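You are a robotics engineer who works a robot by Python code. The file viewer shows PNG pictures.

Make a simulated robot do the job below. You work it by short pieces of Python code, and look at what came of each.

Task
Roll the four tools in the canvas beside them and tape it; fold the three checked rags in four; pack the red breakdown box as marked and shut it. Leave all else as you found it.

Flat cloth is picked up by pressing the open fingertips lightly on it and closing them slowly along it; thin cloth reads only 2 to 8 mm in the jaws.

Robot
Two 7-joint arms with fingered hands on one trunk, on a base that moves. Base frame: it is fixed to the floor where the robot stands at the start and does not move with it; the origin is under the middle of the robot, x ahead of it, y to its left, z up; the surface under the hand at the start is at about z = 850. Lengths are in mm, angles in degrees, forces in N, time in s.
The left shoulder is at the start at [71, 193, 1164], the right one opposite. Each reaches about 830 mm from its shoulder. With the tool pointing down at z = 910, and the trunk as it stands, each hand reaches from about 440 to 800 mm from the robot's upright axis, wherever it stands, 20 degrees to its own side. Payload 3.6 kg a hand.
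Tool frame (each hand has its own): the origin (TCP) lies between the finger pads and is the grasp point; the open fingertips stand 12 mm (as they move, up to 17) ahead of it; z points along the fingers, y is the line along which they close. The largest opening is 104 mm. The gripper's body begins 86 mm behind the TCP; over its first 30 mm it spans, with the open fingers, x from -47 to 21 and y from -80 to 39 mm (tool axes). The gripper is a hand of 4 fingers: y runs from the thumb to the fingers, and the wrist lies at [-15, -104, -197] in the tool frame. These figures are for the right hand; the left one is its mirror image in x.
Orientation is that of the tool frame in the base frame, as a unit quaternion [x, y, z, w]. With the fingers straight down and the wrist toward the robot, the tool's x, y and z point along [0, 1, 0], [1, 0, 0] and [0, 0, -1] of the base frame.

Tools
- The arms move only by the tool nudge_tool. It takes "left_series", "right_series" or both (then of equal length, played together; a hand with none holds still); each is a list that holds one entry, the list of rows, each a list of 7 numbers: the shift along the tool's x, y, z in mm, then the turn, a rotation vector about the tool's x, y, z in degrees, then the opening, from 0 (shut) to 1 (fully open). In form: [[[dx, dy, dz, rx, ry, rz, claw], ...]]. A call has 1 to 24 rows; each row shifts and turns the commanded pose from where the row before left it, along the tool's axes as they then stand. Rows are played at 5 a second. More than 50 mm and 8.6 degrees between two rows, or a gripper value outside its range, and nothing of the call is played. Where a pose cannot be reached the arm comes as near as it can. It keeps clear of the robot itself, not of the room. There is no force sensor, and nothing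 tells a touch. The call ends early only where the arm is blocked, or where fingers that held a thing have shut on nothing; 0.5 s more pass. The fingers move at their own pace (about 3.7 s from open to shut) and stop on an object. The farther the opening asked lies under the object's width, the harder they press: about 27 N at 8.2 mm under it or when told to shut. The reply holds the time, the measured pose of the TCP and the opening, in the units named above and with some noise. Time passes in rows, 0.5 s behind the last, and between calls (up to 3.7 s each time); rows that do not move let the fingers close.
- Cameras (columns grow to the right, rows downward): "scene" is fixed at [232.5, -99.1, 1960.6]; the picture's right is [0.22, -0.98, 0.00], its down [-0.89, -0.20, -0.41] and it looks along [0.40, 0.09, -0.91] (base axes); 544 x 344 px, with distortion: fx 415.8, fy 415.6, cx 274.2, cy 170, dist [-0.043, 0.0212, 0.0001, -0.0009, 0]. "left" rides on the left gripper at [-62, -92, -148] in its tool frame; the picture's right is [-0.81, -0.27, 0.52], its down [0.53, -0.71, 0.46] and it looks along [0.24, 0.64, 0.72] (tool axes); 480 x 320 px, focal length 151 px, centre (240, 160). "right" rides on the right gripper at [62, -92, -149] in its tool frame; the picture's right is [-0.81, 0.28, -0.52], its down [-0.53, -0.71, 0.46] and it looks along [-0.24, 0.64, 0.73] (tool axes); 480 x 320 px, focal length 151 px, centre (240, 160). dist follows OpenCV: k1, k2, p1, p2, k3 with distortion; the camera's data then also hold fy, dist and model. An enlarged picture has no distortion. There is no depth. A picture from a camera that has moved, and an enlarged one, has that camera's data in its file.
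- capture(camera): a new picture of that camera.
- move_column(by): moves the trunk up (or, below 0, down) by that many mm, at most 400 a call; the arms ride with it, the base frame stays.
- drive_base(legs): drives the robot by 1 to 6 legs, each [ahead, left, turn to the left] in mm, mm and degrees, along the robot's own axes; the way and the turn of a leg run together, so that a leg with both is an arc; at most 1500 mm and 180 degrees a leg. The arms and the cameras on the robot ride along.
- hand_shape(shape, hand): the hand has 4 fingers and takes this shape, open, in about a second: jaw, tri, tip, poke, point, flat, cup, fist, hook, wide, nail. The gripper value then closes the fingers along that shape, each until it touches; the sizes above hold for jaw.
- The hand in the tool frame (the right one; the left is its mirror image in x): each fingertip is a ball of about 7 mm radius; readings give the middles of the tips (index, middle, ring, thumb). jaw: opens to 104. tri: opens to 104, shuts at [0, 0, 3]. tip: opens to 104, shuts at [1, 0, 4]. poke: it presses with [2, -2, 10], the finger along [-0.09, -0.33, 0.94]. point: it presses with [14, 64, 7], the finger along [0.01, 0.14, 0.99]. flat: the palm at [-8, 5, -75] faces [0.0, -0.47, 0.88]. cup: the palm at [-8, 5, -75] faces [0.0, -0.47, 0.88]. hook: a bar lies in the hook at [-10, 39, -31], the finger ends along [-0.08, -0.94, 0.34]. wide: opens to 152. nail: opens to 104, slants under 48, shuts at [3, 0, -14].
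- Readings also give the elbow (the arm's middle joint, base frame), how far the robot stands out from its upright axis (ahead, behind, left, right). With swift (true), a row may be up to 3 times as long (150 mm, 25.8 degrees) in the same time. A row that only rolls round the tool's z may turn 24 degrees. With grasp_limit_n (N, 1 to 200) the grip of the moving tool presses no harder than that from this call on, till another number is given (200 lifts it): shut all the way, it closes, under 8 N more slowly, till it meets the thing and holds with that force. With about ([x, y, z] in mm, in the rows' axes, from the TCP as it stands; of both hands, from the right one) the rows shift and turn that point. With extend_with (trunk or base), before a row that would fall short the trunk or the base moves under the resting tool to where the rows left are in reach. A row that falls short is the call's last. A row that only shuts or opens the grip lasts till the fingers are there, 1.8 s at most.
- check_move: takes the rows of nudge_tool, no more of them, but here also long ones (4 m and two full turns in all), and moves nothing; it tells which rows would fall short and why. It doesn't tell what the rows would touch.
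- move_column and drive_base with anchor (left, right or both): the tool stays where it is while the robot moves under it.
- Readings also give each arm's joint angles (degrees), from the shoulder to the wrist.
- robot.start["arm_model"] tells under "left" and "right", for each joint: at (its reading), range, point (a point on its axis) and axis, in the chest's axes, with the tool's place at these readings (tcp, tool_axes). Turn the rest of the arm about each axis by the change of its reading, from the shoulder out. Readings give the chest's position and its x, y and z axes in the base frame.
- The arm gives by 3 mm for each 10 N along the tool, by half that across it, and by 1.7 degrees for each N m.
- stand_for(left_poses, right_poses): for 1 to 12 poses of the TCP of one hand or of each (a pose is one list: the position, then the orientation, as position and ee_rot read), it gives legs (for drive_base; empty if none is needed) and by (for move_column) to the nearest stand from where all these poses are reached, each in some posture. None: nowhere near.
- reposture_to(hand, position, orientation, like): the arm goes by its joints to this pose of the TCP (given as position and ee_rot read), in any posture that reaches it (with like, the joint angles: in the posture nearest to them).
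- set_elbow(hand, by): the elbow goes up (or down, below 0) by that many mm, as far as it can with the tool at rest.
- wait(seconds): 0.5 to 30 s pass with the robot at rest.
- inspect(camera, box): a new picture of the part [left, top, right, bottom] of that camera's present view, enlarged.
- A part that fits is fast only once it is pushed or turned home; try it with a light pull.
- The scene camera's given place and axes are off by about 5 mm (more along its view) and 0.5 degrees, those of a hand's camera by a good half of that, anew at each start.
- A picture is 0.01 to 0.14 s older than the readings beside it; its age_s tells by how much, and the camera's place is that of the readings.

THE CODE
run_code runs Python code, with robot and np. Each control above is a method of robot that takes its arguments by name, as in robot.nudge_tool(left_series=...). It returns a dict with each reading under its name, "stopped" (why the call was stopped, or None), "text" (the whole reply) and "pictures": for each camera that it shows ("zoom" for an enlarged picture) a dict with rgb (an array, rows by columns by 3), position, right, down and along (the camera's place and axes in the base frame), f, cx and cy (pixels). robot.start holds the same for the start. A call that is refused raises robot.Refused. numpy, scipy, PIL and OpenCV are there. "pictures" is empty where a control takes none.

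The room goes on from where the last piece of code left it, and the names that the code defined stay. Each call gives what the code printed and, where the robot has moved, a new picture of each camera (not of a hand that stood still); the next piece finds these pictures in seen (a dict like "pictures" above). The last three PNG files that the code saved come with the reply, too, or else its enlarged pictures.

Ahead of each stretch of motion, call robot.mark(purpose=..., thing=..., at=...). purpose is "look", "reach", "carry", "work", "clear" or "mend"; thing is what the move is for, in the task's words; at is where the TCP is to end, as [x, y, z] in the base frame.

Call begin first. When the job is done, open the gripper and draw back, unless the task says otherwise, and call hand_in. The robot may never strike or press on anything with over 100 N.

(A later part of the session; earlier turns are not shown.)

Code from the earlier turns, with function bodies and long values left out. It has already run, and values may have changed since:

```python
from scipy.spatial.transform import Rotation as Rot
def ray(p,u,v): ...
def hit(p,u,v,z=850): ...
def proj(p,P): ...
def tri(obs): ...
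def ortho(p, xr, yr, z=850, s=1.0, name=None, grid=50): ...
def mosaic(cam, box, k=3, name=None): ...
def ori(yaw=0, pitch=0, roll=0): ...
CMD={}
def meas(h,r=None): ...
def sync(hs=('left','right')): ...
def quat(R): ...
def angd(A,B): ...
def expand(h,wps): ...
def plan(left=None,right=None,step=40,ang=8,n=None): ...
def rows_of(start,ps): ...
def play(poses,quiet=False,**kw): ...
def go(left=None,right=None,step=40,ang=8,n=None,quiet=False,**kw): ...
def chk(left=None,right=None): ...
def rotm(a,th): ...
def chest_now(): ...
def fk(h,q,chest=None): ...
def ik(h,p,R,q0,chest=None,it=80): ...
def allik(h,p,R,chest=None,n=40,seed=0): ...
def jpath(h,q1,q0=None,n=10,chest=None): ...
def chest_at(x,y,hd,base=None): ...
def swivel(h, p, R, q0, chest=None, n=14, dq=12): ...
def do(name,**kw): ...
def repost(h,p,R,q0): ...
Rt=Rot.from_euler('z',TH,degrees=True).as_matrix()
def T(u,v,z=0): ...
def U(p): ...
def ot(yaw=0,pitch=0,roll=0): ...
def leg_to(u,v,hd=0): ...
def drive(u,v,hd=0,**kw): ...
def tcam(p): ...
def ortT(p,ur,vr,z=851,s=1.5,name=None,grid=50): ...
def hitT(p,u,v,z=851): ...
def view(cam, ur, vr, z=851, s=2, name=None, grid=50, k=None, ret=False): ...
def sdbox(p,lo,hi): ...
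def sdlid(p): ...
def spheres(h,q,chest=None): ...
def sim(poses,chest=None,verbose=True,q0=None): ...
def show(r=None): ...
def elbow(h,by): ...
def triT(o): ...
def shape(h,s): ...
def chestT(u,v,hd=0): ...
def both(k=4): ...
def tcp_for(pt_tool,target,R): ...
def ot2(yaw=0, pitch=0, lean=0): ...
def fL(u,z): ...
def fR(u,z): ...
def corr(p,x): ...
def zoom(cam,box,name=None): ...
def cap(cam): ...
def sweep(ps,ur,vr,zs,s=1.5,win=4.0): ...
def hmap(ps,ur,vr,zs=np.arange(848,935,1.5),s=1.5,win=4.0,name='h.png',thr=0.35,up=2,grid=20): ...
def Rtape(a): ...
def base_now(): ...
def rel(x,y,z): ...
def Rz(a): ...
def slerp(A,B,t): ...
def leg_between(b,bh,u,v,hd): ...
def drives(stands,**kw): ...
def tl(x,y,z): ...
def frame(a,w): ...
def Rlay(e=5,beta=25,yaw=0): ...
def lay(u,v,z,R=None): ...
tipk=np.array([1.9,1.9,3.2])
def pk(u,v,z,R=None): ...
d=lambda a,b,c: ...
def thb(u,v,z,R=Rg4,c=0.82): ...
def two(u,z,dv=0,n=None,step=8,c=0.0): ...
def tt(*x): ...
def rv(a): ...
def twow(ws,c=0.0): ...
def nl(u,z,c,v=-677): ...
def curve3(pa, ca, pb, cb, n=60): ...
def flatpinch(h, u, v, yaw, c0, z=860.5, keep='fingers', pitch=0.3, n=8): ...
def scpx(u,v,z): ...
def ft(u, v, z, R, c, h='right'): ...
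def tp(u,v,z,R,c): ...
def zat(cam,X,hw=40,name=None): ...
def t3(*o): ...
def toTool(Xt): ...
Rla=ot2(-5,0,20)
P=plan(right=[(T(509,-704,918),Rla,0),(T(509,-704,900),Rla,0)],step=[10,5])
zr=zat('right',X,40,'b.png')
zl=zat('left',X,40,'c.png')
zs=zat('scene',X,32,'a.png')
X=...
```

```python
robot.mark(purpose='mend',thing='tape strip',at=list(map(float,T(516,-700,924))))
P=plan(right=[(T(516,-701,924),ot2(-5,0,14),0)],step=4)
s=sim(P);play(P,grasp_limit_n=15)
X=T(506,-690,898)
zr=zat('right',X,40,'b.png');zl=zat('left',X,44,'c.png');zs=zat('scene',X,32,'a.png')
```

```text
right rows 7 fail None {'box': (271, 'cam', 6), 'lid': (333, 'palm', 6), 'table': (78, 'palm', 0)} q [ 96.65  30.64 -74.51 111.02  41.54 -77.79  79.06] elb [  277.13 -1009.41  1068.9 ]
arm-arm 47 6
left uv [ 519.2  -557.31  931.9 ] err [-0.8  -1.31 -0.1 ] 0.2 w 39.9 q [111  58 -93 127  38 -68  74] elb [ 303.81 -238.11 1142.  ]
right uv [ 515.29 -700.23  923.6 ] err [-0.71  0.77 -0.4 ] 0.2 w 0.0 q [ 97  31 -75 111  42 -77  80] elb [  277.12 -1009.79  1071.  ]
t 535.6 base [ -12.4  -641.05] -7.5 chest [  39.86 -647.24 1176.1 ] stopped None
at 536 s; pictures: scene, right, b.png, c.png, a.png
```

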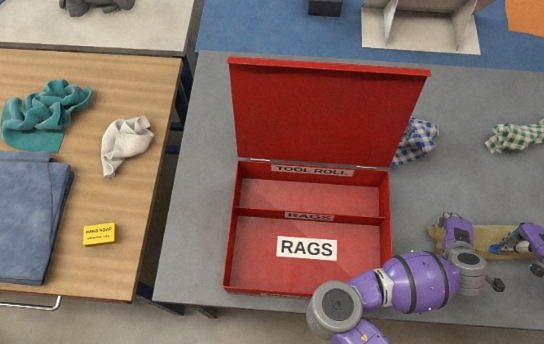

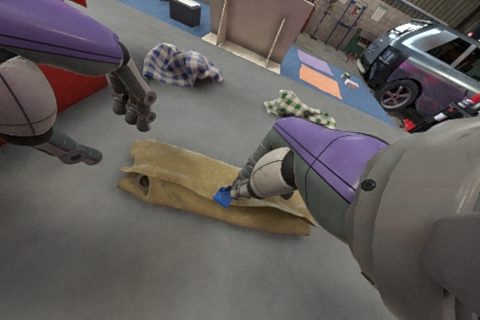

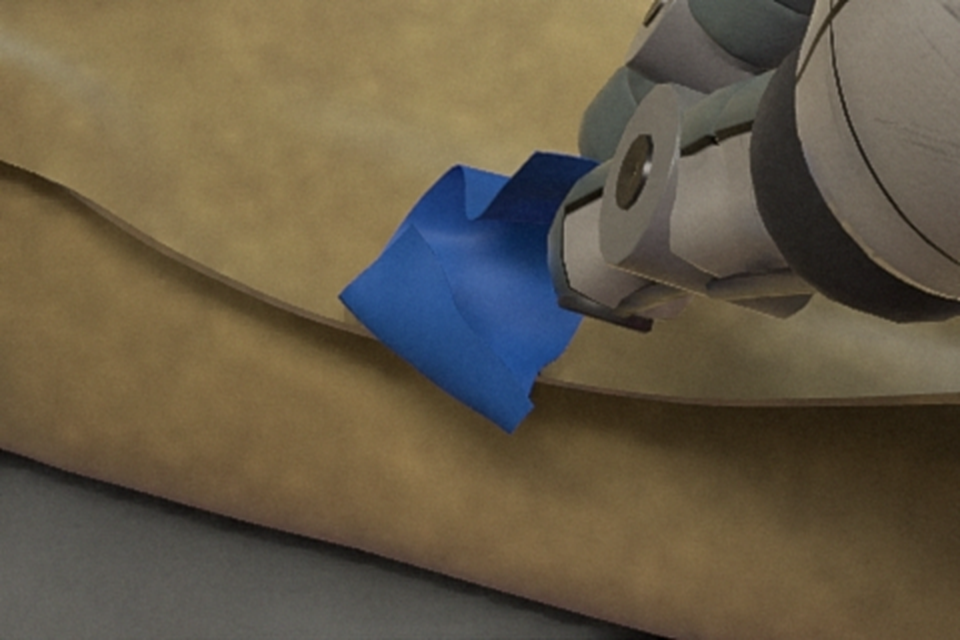

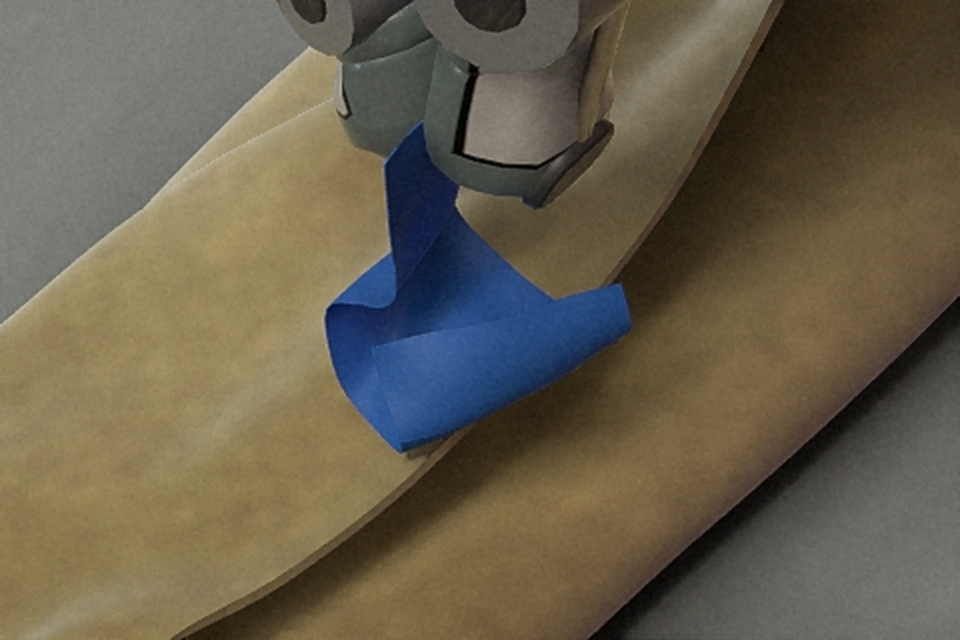

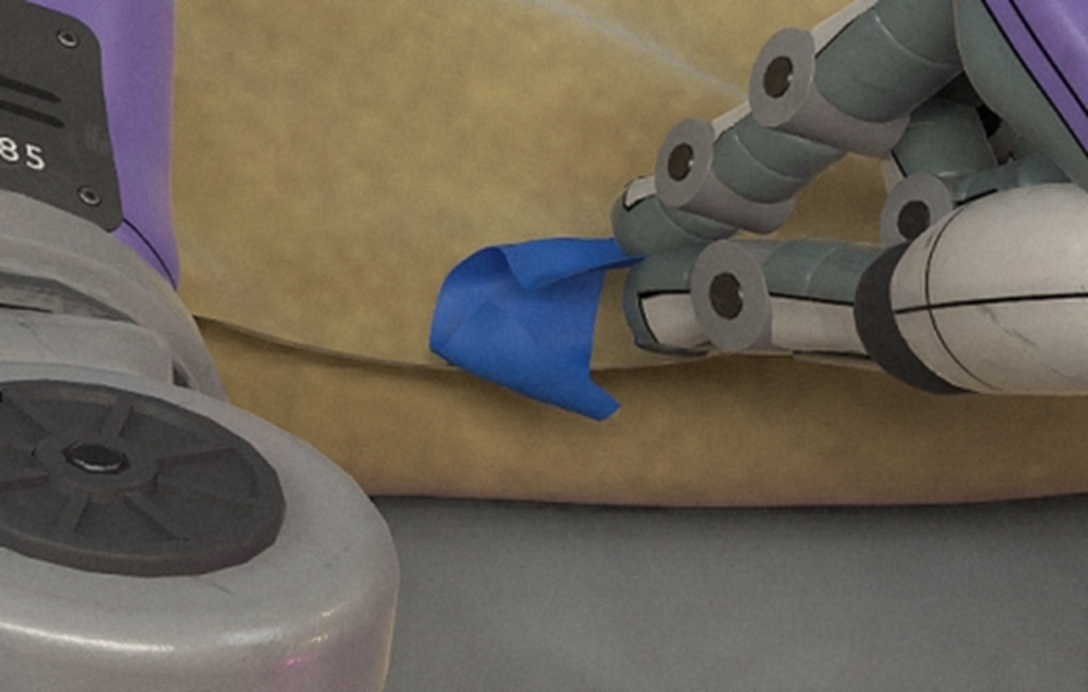

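```python
print(tipk)
tipkL=tipk*np.array([-1,1,1])
def pl(u,v,z,R): return (T(u,v,z)-R@tipkL,R,1.0)
for yaw,pit,ln in ((-10,10,-28),(-20,10,-25),(-10,0,-25),(-25,15,-20)):
    Rp=ot2(yaw,pit,ln);print(yaw,pit,ln)
    P=plan(left=[pl(513,-640,930,Rp),pl(514,-657,905,Rp),pl(514,-657,883,Rp)],right=[(T(514,-701,920),ot2(0,0,22),0)])
    s=sim(P)
```

```text
[1.9 1.9 3.2]
-10 10 -28
left rows 6 fail None {'box': (26, 'forearm', 5), 'lid': (192, 'palm', 0), 'table': (55, 'palm', 5)} q [ 94.3   52.46 -88.52 119.76  23.22 -45.13  95.61] elb [ 307.07 -257.15 1080.77]
right rows 6 fail None {'box': (278, 'cam', 0), 'lid': (334, 'palm', 0), 'table': (93, 'palm', 5)} q [ 93.39  35.77 -72.69 111.26  45.59 -65.49  74.61] elb [  256.26 -1031.9   1061.22]
arm-arm 49 0
-20 10 -25
left rows 6 fail None {'box': (32, 'forearm', 5), 'lid': (192, 'palm', 0), 'table': (57, 'palm', 5)} q [ 97.61  52.95 -90.18 116.2   34.51 -37.42  79.77] elb [ 309.76 -255.67 1092.08]
right rows 6 fail None {'box': (278, 'cam', 0), 'lid': (334, 'palm', 0), 'table': (93, 'palm', 5)} q [ 93.39  35.77 -72.69 111.26  45.59 -65.49  74.61] elb [  256.26 -1031.9   1061.22]
arm-arm 52 0
-10 0 -25
left rows 6 fail None {'box': (48, 'forearm', 5), 'lid': (191, 'palm', 0), 'table': (56, 'palm', 5)} q [100.84  49.24 -89.81 115.61  42.42 -50.11  86.78] elb [ 325.53 -272.08 1099.16]
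right rows 6 fail None {'box': (278, 'cam', 0), 'lid': (334, 'palm', 0), 'table': (93, 'palm', 5)} q [ 93.39  35.77 -72.69 111.26  45.59 -65.49  74.61] elb [  256.26 -1031.9   1061.22]
arm-arm 30 4
-25 15 -20
left rows 6 fail None {'box': (28, 'forearm', 5), 'lid': (193, 'palm', 0), 'table': (60, 'palm', 5)} q [ 96.98  53.28 -90.75 117.45  27.92 -36.54  77.58] elb [ 307.78 -254.2  1090.12]
right rows 6 fail None {'box': (278, 'cam', 0), 'lid': (334, 'palm', 0), 'table': (93, 'palm', 5)} q [ 93.39  35.77 -72.69 111.26  45.59 -65.49  74.61] elb [  256.26 -1031.9   1061.22]
arm-arm 50 4
at 536 s; pictures: none, as the robot has not moved
```

```python
Rp=ot2(-18,4,-25)
robot.mark(purpose='mend',thing='canvas (hold the flap down)',at=list(map(float,pl(514,-657,883,Rp)[0])))
shape('left','poke')
P=plan(left=[pl(514,-640,925,Rp),pl(515,-657,905,Rp),pl(515,-657,884,Rp)],right=[(T(515,-701,922),ot2(0,0,20),0),(T(514,-701,920),ot2(0,0,20),0),(T(513,-701,916),ot2(0,0,20),0)],step=[30,14,5])
s=sim(P);play(P)
X=T(506,-680,890)
zr=zat('right',X,48,'b.png');zl=zat('left',X,48,'c.png');zs=zat('scene',X,32,'a.png')
```

```text
left poke 0.0 [[-1.9, 5.6, 5.4], [8.2, -3.5, -42.5], [25.6, -7.2, -49.2], [-10.3, 0.3, -39.1]]
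left rows 11 fail None {'box': (46, 'forearm', 10), 'lid': (191, 'palm', 0), 'table': (57, 'palm', 10)} q [100.76  51.1  -90.67 114.29  44.3  -41.66  77.03] elb [ 319.47 -264.01 1100.6 ]
right rows 11 fail None {'box': (277, 'cam', 0), 'lid': (334, 'palm', 0), 'table': (90, 'palm', 10)} q [ 93.81  34.95 -73.55 111.16  44.65 -67.16  74.61] elb [  259.51 -1028.34  1061.7 ]
arm-arm 41 5
left uv [ 513.05 -654.17  885.9 ] err [-0.96 -0.73 -0.06] 0.2 w 0.0 q [100  51 -90 114  44 -42  77] elb [ 319.17 -263.59 1099.  ]
right uv [ 512.37 -700.09  915.7 ] err [-0.63  0.91 -0.3 ] 0.4 w 0.0 q [ 93  35 -73 111  45 -67  74] elb [  259.05 -1028.3   1059.  ]
t 539.8 base [ -12.4  -641.05] -7.5 chest [  39.98 -647.15 1175.7 ] stopped None
at 540 s; pictures: scene, right, left, b.png, c.png, a.png
```

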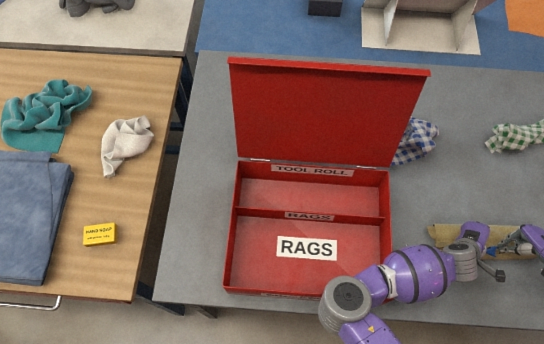

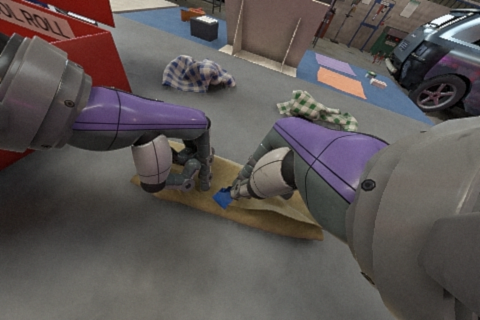

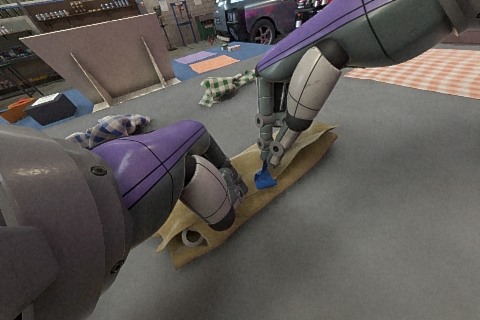

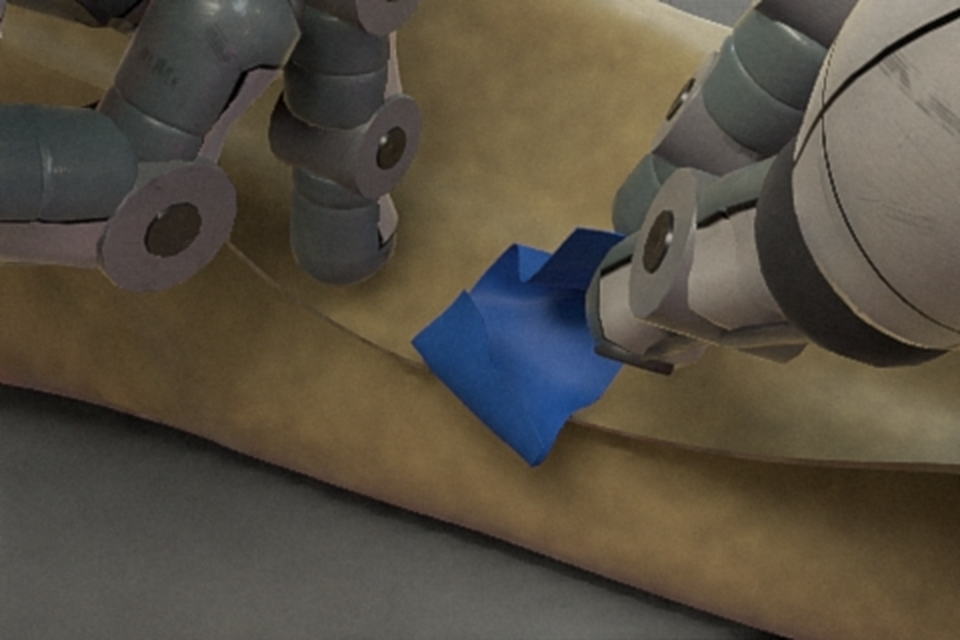

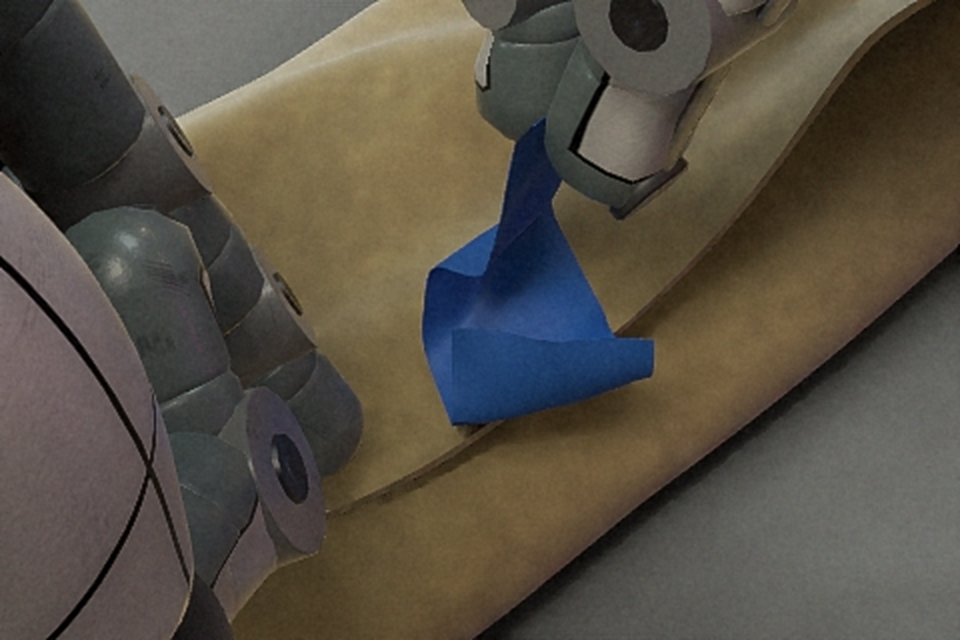

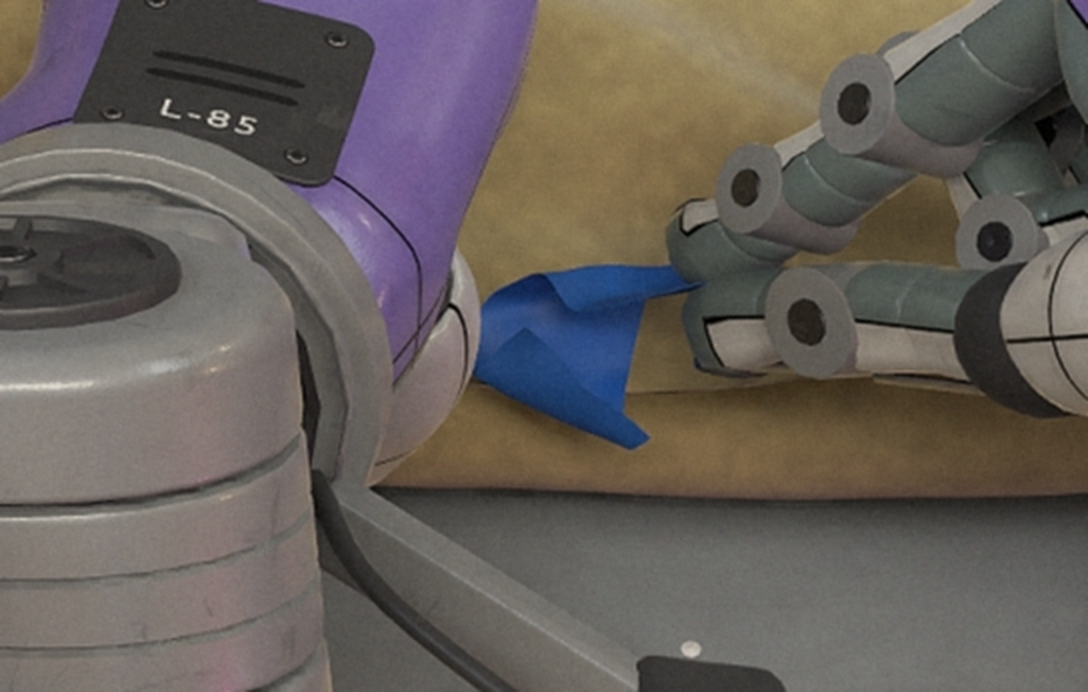

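```python
Rq=ot2(0,0,18)
P=plan(left=[pl(515,-657,881.5,Rp),pl(515,-657,881.5,Rp)],right=[(T(509,-700,918),Rq,0),(T(490,-698,932),Rq,0)],step=[5,3.5])
s=sim(P);play(P,grasp_limit_n=25)
X=T(495,-684,900)
zr=zat('right',X,48,'b.png');zl=zat('left',X,48,'c.png');zs=zat('scene',X,32,'a.png')
```

```text
left rows 8 fail None {'box': (43, 'forearm', 7), 'lid': (225, 'palm', 0), 'table': (55, 'palm', 7)} q [100.06  51.03 -90.14 114.15  44.01 -41.72  76.82] elb [ 319.08 -264.13 1097.68]
right rows 8 fail None {'box': (287, 'cam', 1), 'lid': (336, 'palm', 0), 'table': (93, 'palm', 0)} q [ 95.19  35.32 -73.11 117.02  44.49 -73.3   77.39] elb [  260.85 -1030.24  1067.82]
arm-arm 43 0
left uv [ 513.   -654.47  883.6 ] err [-1.01 -1.03  0.14] 0.2 w 0.0 q [100  51 -90 114  44 -42  77] elb [ 319.01 -264.68 1097.  ]
right uv [ 489.68 -697.67  932.1 ] err [-0.32  0.33  0.1 ] 0.4 w 0.0 q [ 96  36 -74 117  44 -72  78] elb [  260.67 -1031.58  1070.  ]
t 541.9 base [ -12.4  -641.05] -7.5 chest [  40.06 -647.27 1175.5 ] stopped None
at 542 s; pictures: scene, right, b.png, c.png, a.png
```

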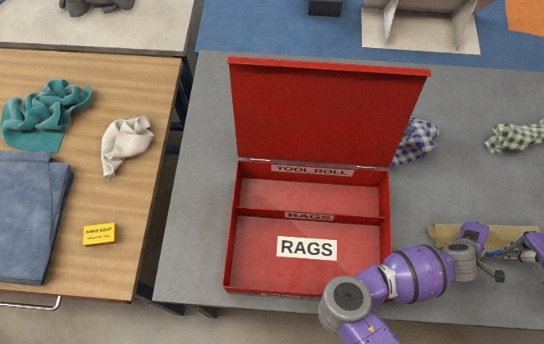

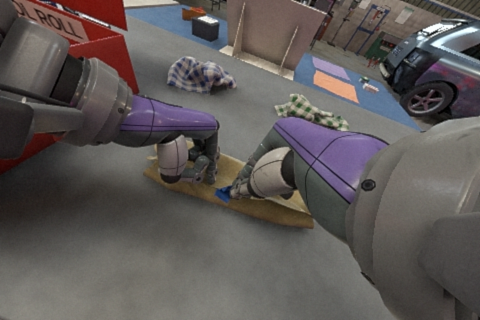

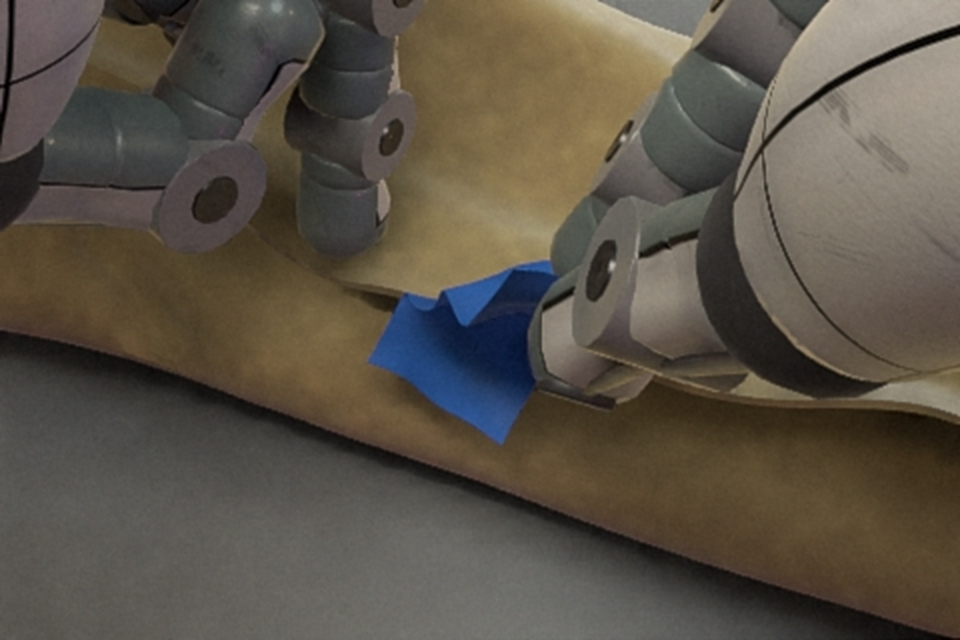

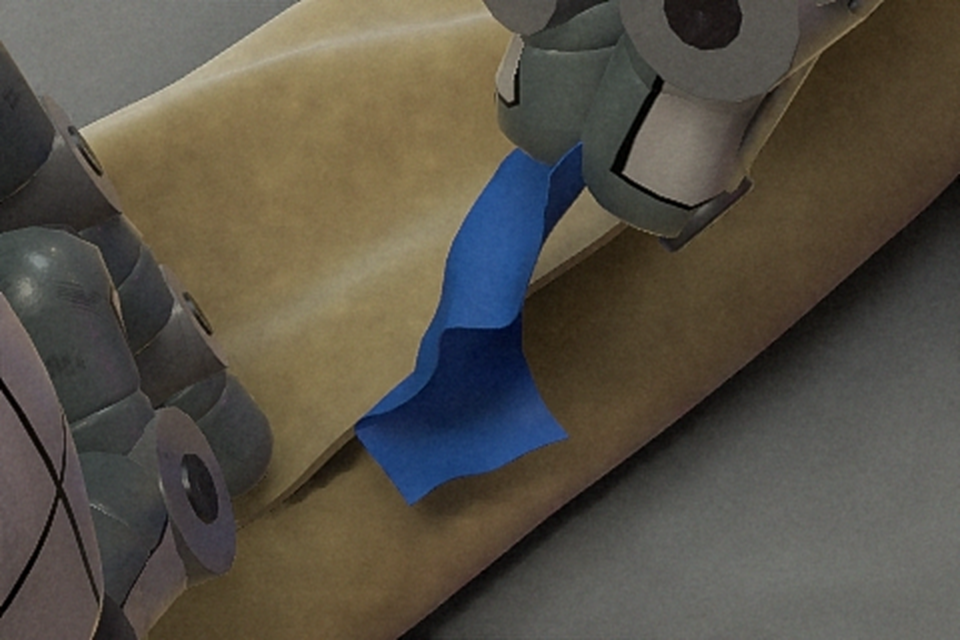

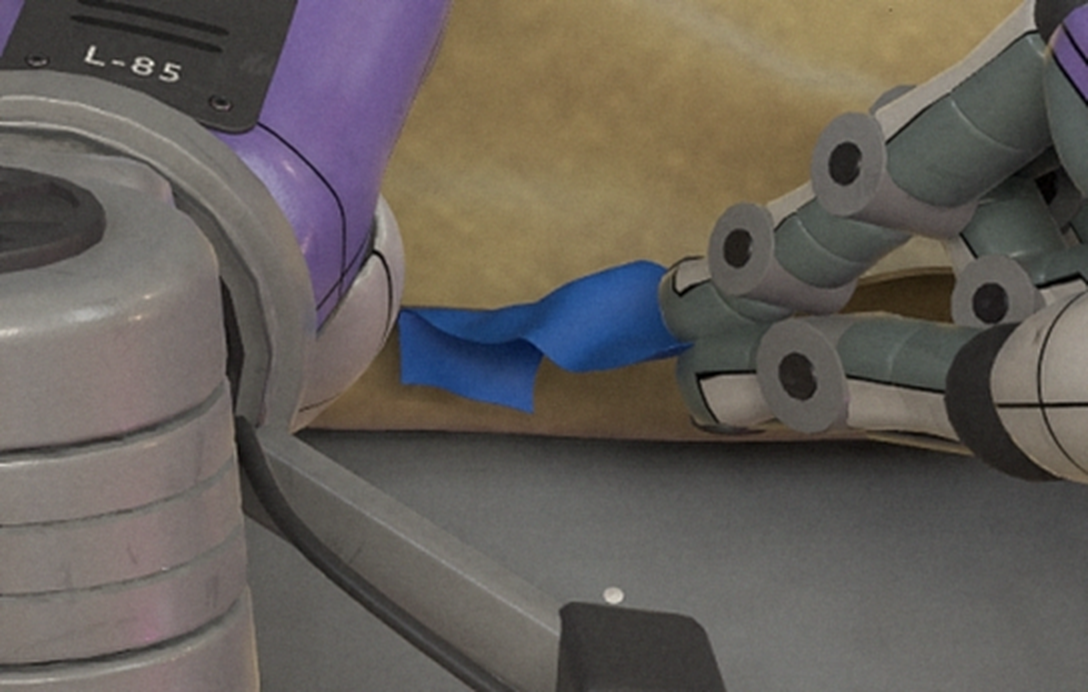

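```python
P=plan(right=[(T(481,-699,945),Rq,0)],step=2.7)
s=sim(P);play(P,grasp_limit_n=25)
X=T(490,-684,910)
zr=zat('right',X,48,'b.png');zl=zat('left',X,56,'c.png');zs=zat('scene',X,40,'a.png')
```

```text
right rows 6 fail None {'box': (291, 'cam', 0), 'lid': (345, 'palm', 0), 'table': (109, 'palm', 0)} q [ 97.02  36.23 -73.13 119.55  46.05 -74.86  78.85] elb [  260.98 -1034.66  1076.55]
arm-arm 51 0
left uv [ 513.13 -654.29  883.6 ] err [-0.88 -0.84  0.14] 0.2 w 0.0 q [100  51 -90 114  44 -42  77] elb [ 319.01 -264.68 1097.  ]
right uv [ 480.09 -698.24  944.9 ] err [-0.91  0.76 -0.1 ] 0.4 w 0.0 q [ 96  36 -73 120  46 -75  79] elb [  260.08 -1035.53  1075.  ]
t 543.5 base [ -12.4  -641.05] -7.5 chest [  39.96 -647.25 1175.5 ] stopped None
at 544 s; pictures: scene, right, b.png, c.png, a.png
```

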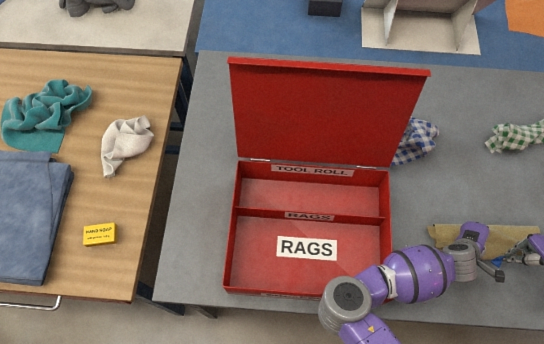

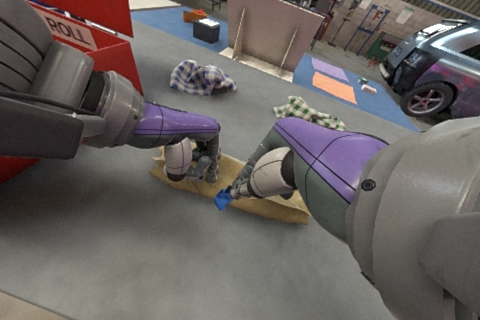

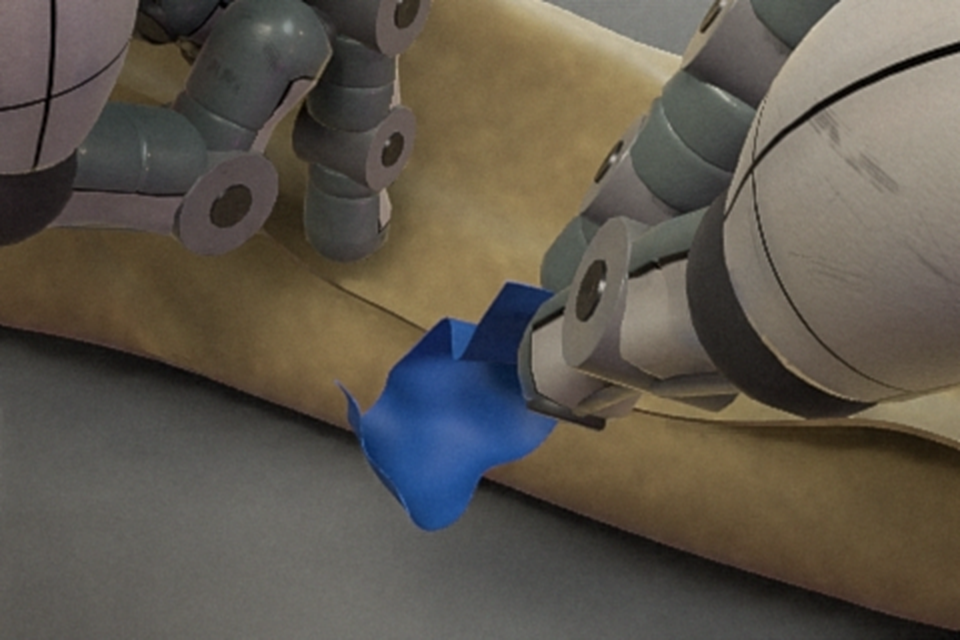

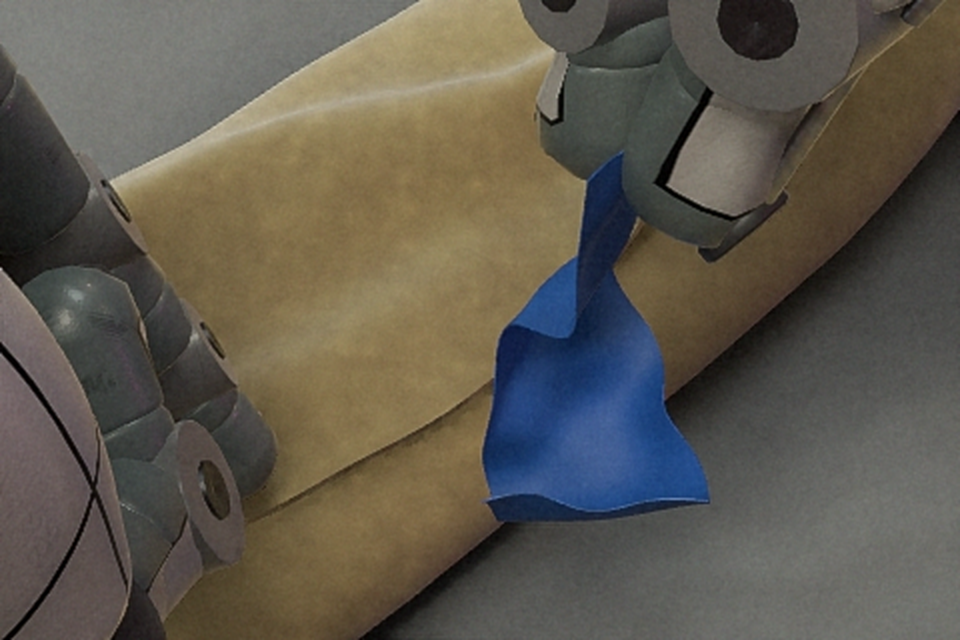

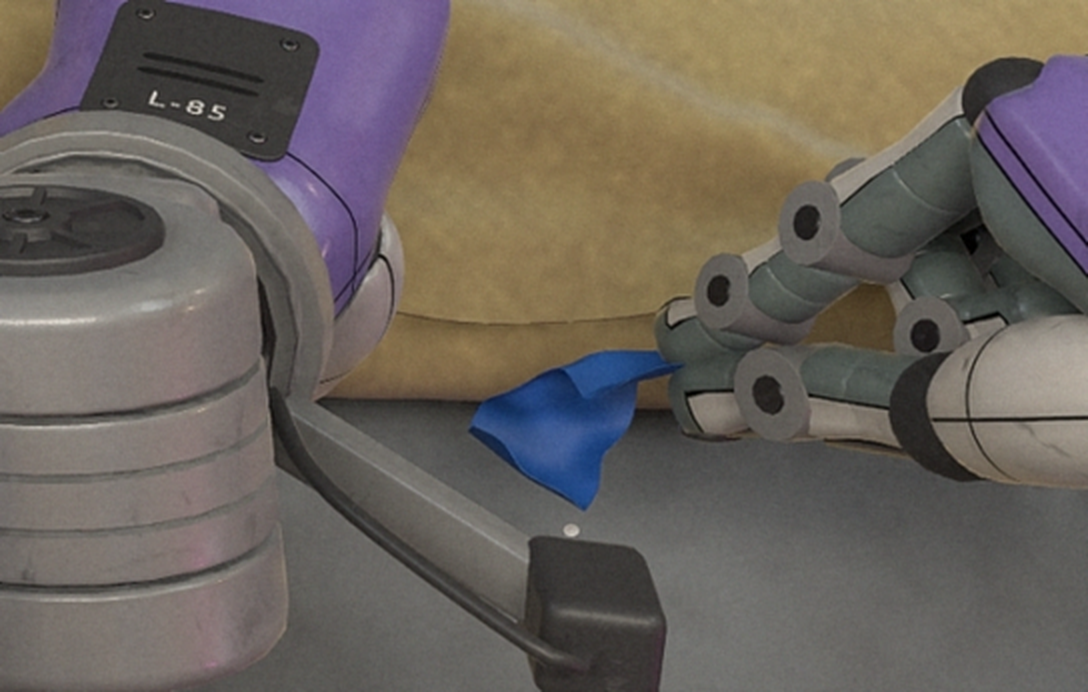

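```python
pm,Rm=meas('right')[:2]
for k,o in {'endL':[(zl,487,501),(zr,336,380),(zs,480,405)],'endR':[(zl,709,502),(zr,412,521),(zs,585,510)],'foldL':[(zl,500,520),(zr,358,432),(zs,470,430)],'C':[(zl,510,325),(zr,447,318),(zs,562,368)],'H':[(zl,573,335),(zr,455,358),(zs,580,393)],'A':[(zl,588,178),(zr,508,282),(zs,655,372)],'midR':[(zl,665,405),(zr,482,477),(zs,603,458)],'hiR':[(zl,615,270),(zr,556,422),(zs,636,400)]}.items():
    X,e=t3(*o);X2,e2=t3(*o[:2]);print(k,np.round(X,1),e,np.round(X2,1),e2)
for x,y in ((270,238),(335,283),(420,328),(660,414),(800,424)): print('seam',hitT(zr,x/2,y/2,878))
for x,y in ((100,343),(330,422),(520,497),(700,553)): print('wall',hitT(zr,x/2,y/2,864))
```

```text
endL [ 476.  -668.6  909.8] [3.9 1.  3.5] [ 473.7 -667.8  910.8] [2.2 2.2]
endR [ 458.6 -684.4  914.3] [2.8 1.9 1. ] [ 458.3 -684.3  913.9] [2.4 2.4]
foldL [ 475.9 -672.9  897.6] [1.7 0.3 1.6] [ 475.4 -672.5  897. ] [0.9 0.9]
C [ 483.2 -679.5  922.9] [2.2 1.3 1.2] [ 482.2 -679.1  923.6] [1.7 1.7]
H [ 478.1 -682.6  923.4] [2.7 1.3 1.5] [ 476.1 -682.   925.7] [1.9 1.9]
A [ 478.7 -685.2  945.2] [1.7 1.3 0.5] [ 478.3 -685.   945.4] [1.5 1.5]
midR [ 469.7 -691.2  911.2] [1.7 1.  0.8] [ 469.3 -690.9  911.3] [1.3 1.3]
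hiR [ 481.2 -697.5  915.7] [1.5 1.3 0.3] [ 481.3 -697.6  915.7] [1.4 1.4]
seam [ 510.09 -644.89  878.  ]
seam [ 506.74 -657.97  878.  ]
seam [ 504.75 -673.84  878.  ]
seam [ 506.07 -715.91  878.  ]
seam [ 513.79 -739.12  878.  ]
wall [ 488.42 -625.68  864.  ]
wall [ 490.15 -665.59  864.  ]
wall [ 490.02 -699.38  864.  ]
wall [ 492.32 -730.77  864.  ]
at 544 s; pictures: none, as the robot has not moved
```

```python
a=np.array([15,15,-8.]);a/=np.linalg.norm(a);b=np.array([14,-8.5,16.]);b-=a*(a@b);b/=np.linalg.norm(b);n_=np.cross(a,b)
N1=np.array([467.5,-679.5,903.])
pc,Rc=CMD['right'][0],CMD['right'][1]
pmT=U(pm);RcT=Rt.T@Rc
def land(N1t,inc=45,yaw=0,frac=1.0):
    a2=np.array([0,1.,0]);b2=np.array([np.cos(np.radians(inc)),0,np.sin(np.radians(inc))]);n2=np.cross(a2,b2)
    Q=Rot.from_euler('z',yaw,degrees=True).as_matrix()@np.c_[a2,b2,n2]@np.c_[a,b,n_].T
    Q=Rot.from_rotvec(Rot.from_matrix(Q).as_rotvec()*frac).as_matrix()
    p=np.array(N1t)+Q@(pmT-N1)+np.array([0.9,-0.6,0.1])
    return (T(*p),Rt@Q@RcT,0.0)
for inc,yaw in ((45,0),(45,-10),(35,-10),(55,-10)):
    w=land((491,-682,870),inc,yaw);R_=Rt.T@w[1]
    print(inc,yaw,np.round(U(w[0]),1),'z',np.round(R_[:,2],2),'y',np.round(R_[:,1],2))
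    P=plan(right=[(w[0]+d(-12,0,20),w[1],0),w]);s=sim(P)
```

```text
45 0 [ 514.6 -701.5  907.5] z [-0.23  0.54 -0.81] y [0.71 0.66 0.24]
right rows 8 fail None {'box': (300, 'palm', 7), 'lid': (327, 'palm', 7), 'table': (74, 'palm', 7)} q [ 87.41  35.6  -66.28  84.31 110.62 -48.34 -17.47] elb [  245.41 -1030.54  1037.82]
arm-arm 48 7
45 -10 [ 510.9 -705.1  907.5] z [-0.13  0.57 -0.81] y [0.81 0.53 0.24]
right rows 7 fail None {'box': (302, 'palm', 0), 'lid': (339, 'palm', 6), 'table': (74, 'palm', 6)} q [ 87.77  41.34 -70.75  94.52 100.31 -36.53  -0.56] elb [  227.4  -1053.87  1046.03]
arm-arm 57 6
35 -10 [ 517.  -706.2  903. ] z [-0.27  0.6  -0.76] y [0.84 0.52 0.11]
right rows 7 fail None {'box': (303, 'palm', 0), 'lid': (336, 'palm', 6), 'table': (63, 'palm', 6)} q [ 86.63  36.86 -66.4   86.14 105.02 -46.31  -0.02] elb [  239.83 -1035.74  1036.46]
arm-arm 59 6
55 -10 [ 504.2 -703.9  910.8] z [ 0.01  0.55 -0.84] y [0.76 0.54 0.36]
right rows 7 fail None {'box': (301, 'palm', 0), 'lid': (343, 'palm', 6), 'table': (82, 'palm', 6)} q [ 91.1   45.52 -78.21 101.87  93.52 -25.25   0.94] elb [  218.1  -1069.99  1062.04]
arm-arm 56 6
at 544 s; pictures: none, as the robot has not moved
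```

```python
w=land((491,-686,870),45,-4)
robot.mark(purpose='work',thing='tape strip (stick it across the seam)',at=list(map(float,w[0])))
P=plan(right=[(w[0]+d(-10,0,12),w[1],0)],step=10,ang=7)
s=sim(P);play(P,grasp_limit_n=25)
X=T(490,-686,890)
zr=zat('right',X,48,'b.png');zl=zat('left',X,48,'c.png');zs=zat('scene',X,32,'a.png')
```

```text
right rows 7 fail None {'box': (302, 'palm', 0), 'lid': (339, 'palm', 6), 'table': (86, 'palm', 6)} q [ 88.07  40.41 -68.01  92.25 106.98 -43.24  -9.03] elb [  231.44 -1050.63  1046.97]
arm-arm 58 6
left uv [ 513.1  -654.49  883.6 ] err [-0.91 -1.04  0.14] 0.2 w 0.0 q [100  51 -90 114  44 -42  77] elb [ 319.01 -264.68 1097.  ]
right uv [ 503.06 -706.17  919.6 ] err [-0.13  0.83  0.13] 0.3 w 0.0 q [ 87  40 -66  92 106 -44  -8] elb [  230.84 -1048.31  1043.  ]
t 545.9 base [ -12.4  -641.05] -7.5 chest [  40.26 -647.3  1175.  ] stopped None
at 546 s; pictures: scene, right, b.png, c.png, a.png
```

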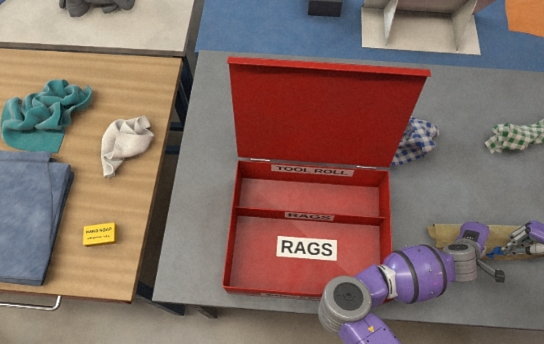

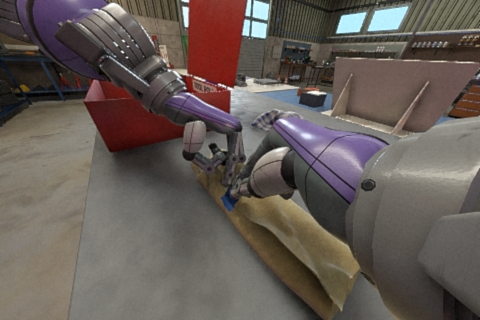

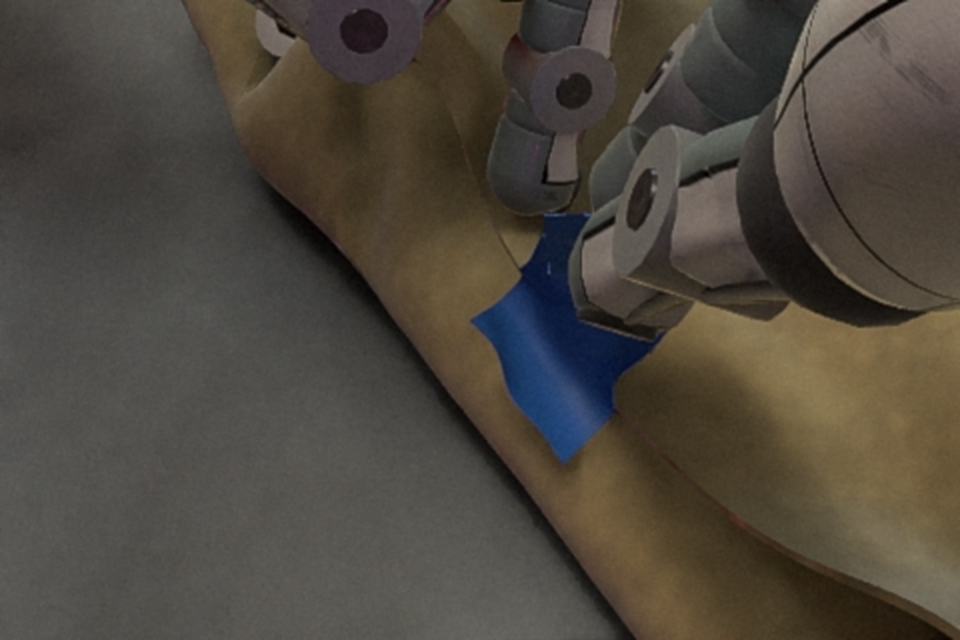

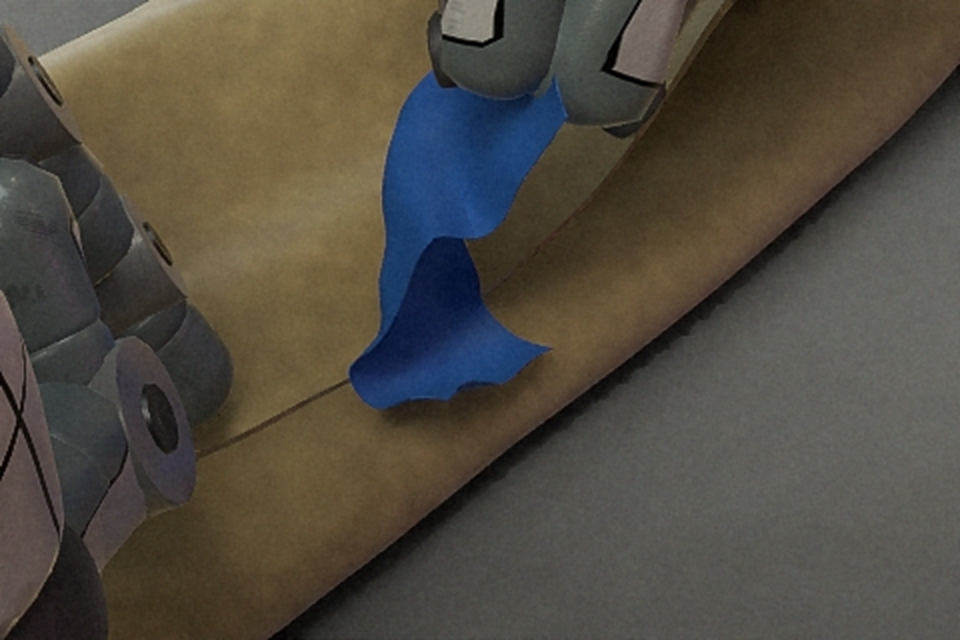

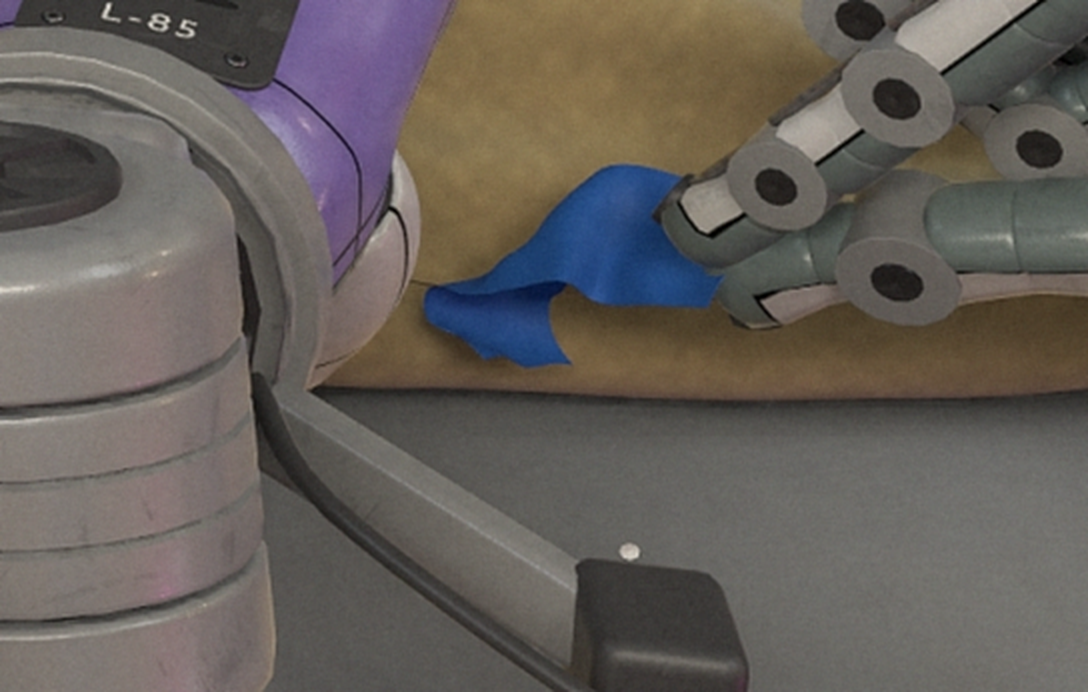

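```python
for k,o in {'endL':[(zl,458,390),(zr,470,320),(zs,483,358)],'endR':[(zl,552,349),(zr,565,463),(zs,571,364)],'foldL':[(zl,351,378),(zr,521,275),(zs,424,305)],'foldR':[(zl,490,315),(zr,612,410),(zs,552,328)],'A':[(zl,567,120),(zr,545,213),(zs,710,308)]}.items():
    X,e=t3(*o);X2,e2=t3(*o[1:]);print(k,np.round(X,1),e,np.round(X2,1),e2)
zl2=zat('left',T(497,-686,885),24,'c.png');zr2=zat('right',T(497,-686,885),24,'b.png')
```

```text
endL [ 490.3 -679.4  884.7] [2.2 1.3 1. ] [ 491.4 -678.9  885. ] [0.2 0.2]
endR [ 493.8 -698.8  871.9] [2.4 1.5 1. ] [ 494.7 -698.9  873. ] [0.3 0.3]
foldL [ 501.  -672.9  880.9] [1.8 2.6 0.8] [ 501.7 -672.9  881.7] [1.7 1.7]
foldR [ 501.3 -696.   873.6] [2.2 3.4 1.5] [ 501.9 -696.4  875. ] [2.4 2.4]
A [ 492.  -696.7  918.8] [2.5 1.6 1.1] [ 492.7 -696.9  920.2] [0.2 0.2]
at 546 s; pictures: c.png, b.png
```

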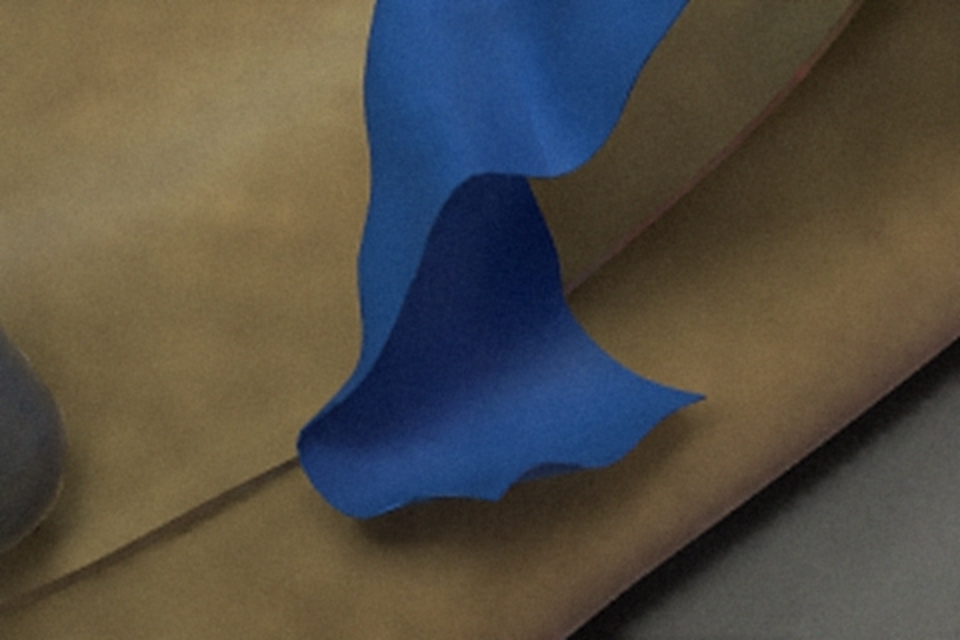

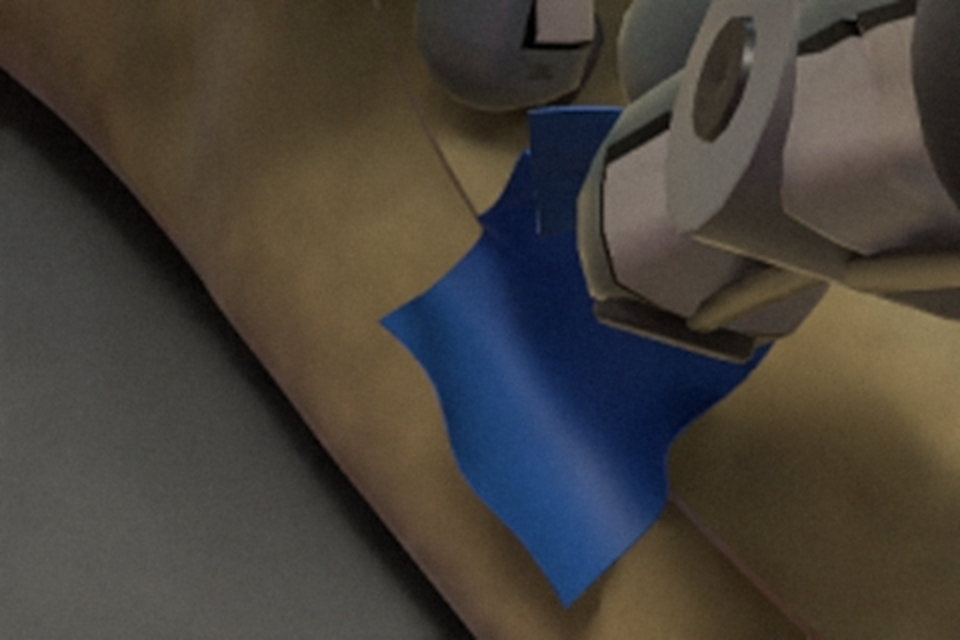

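```python
robot.mark(purpose='work',thing='canvas (flap edge under the tape)',at=list(map(float,pl(524,-657,882,Rp)[0])))
P=plan(left=[pl(524,-657,882,Rp)],step=3)
play(P)
X=T(500,-684,888)
zr=zat('right',X,40,'b.png');zl=zat('left',X,40,'c.png');zs=zat('scene',X,32,'a.png')
```

```text
left uv [ 521.91 -654.4   883.5 ] err [-1.1  -0.96 -0.46] 0.2 w 0.0 q [101  50 -90 112  46 -41  75] elb [ 321.68 -267.11 1098.  ]
right uv [ 502.68 -706.01  919.5 ] err [-0.51  0.98  0.03] 0.2 w 0.0 q [ 87  40 -67  92 106 -44  -8] elb [  230.69 -1049.29  1043.  ]
t 547.0 base [ -12.4  -641.05] -7.5 chest [  40.16 -647.28 1175.  ] stopped None
at 547 s; pictures: scene, left, b.png, c.png, a.png
```

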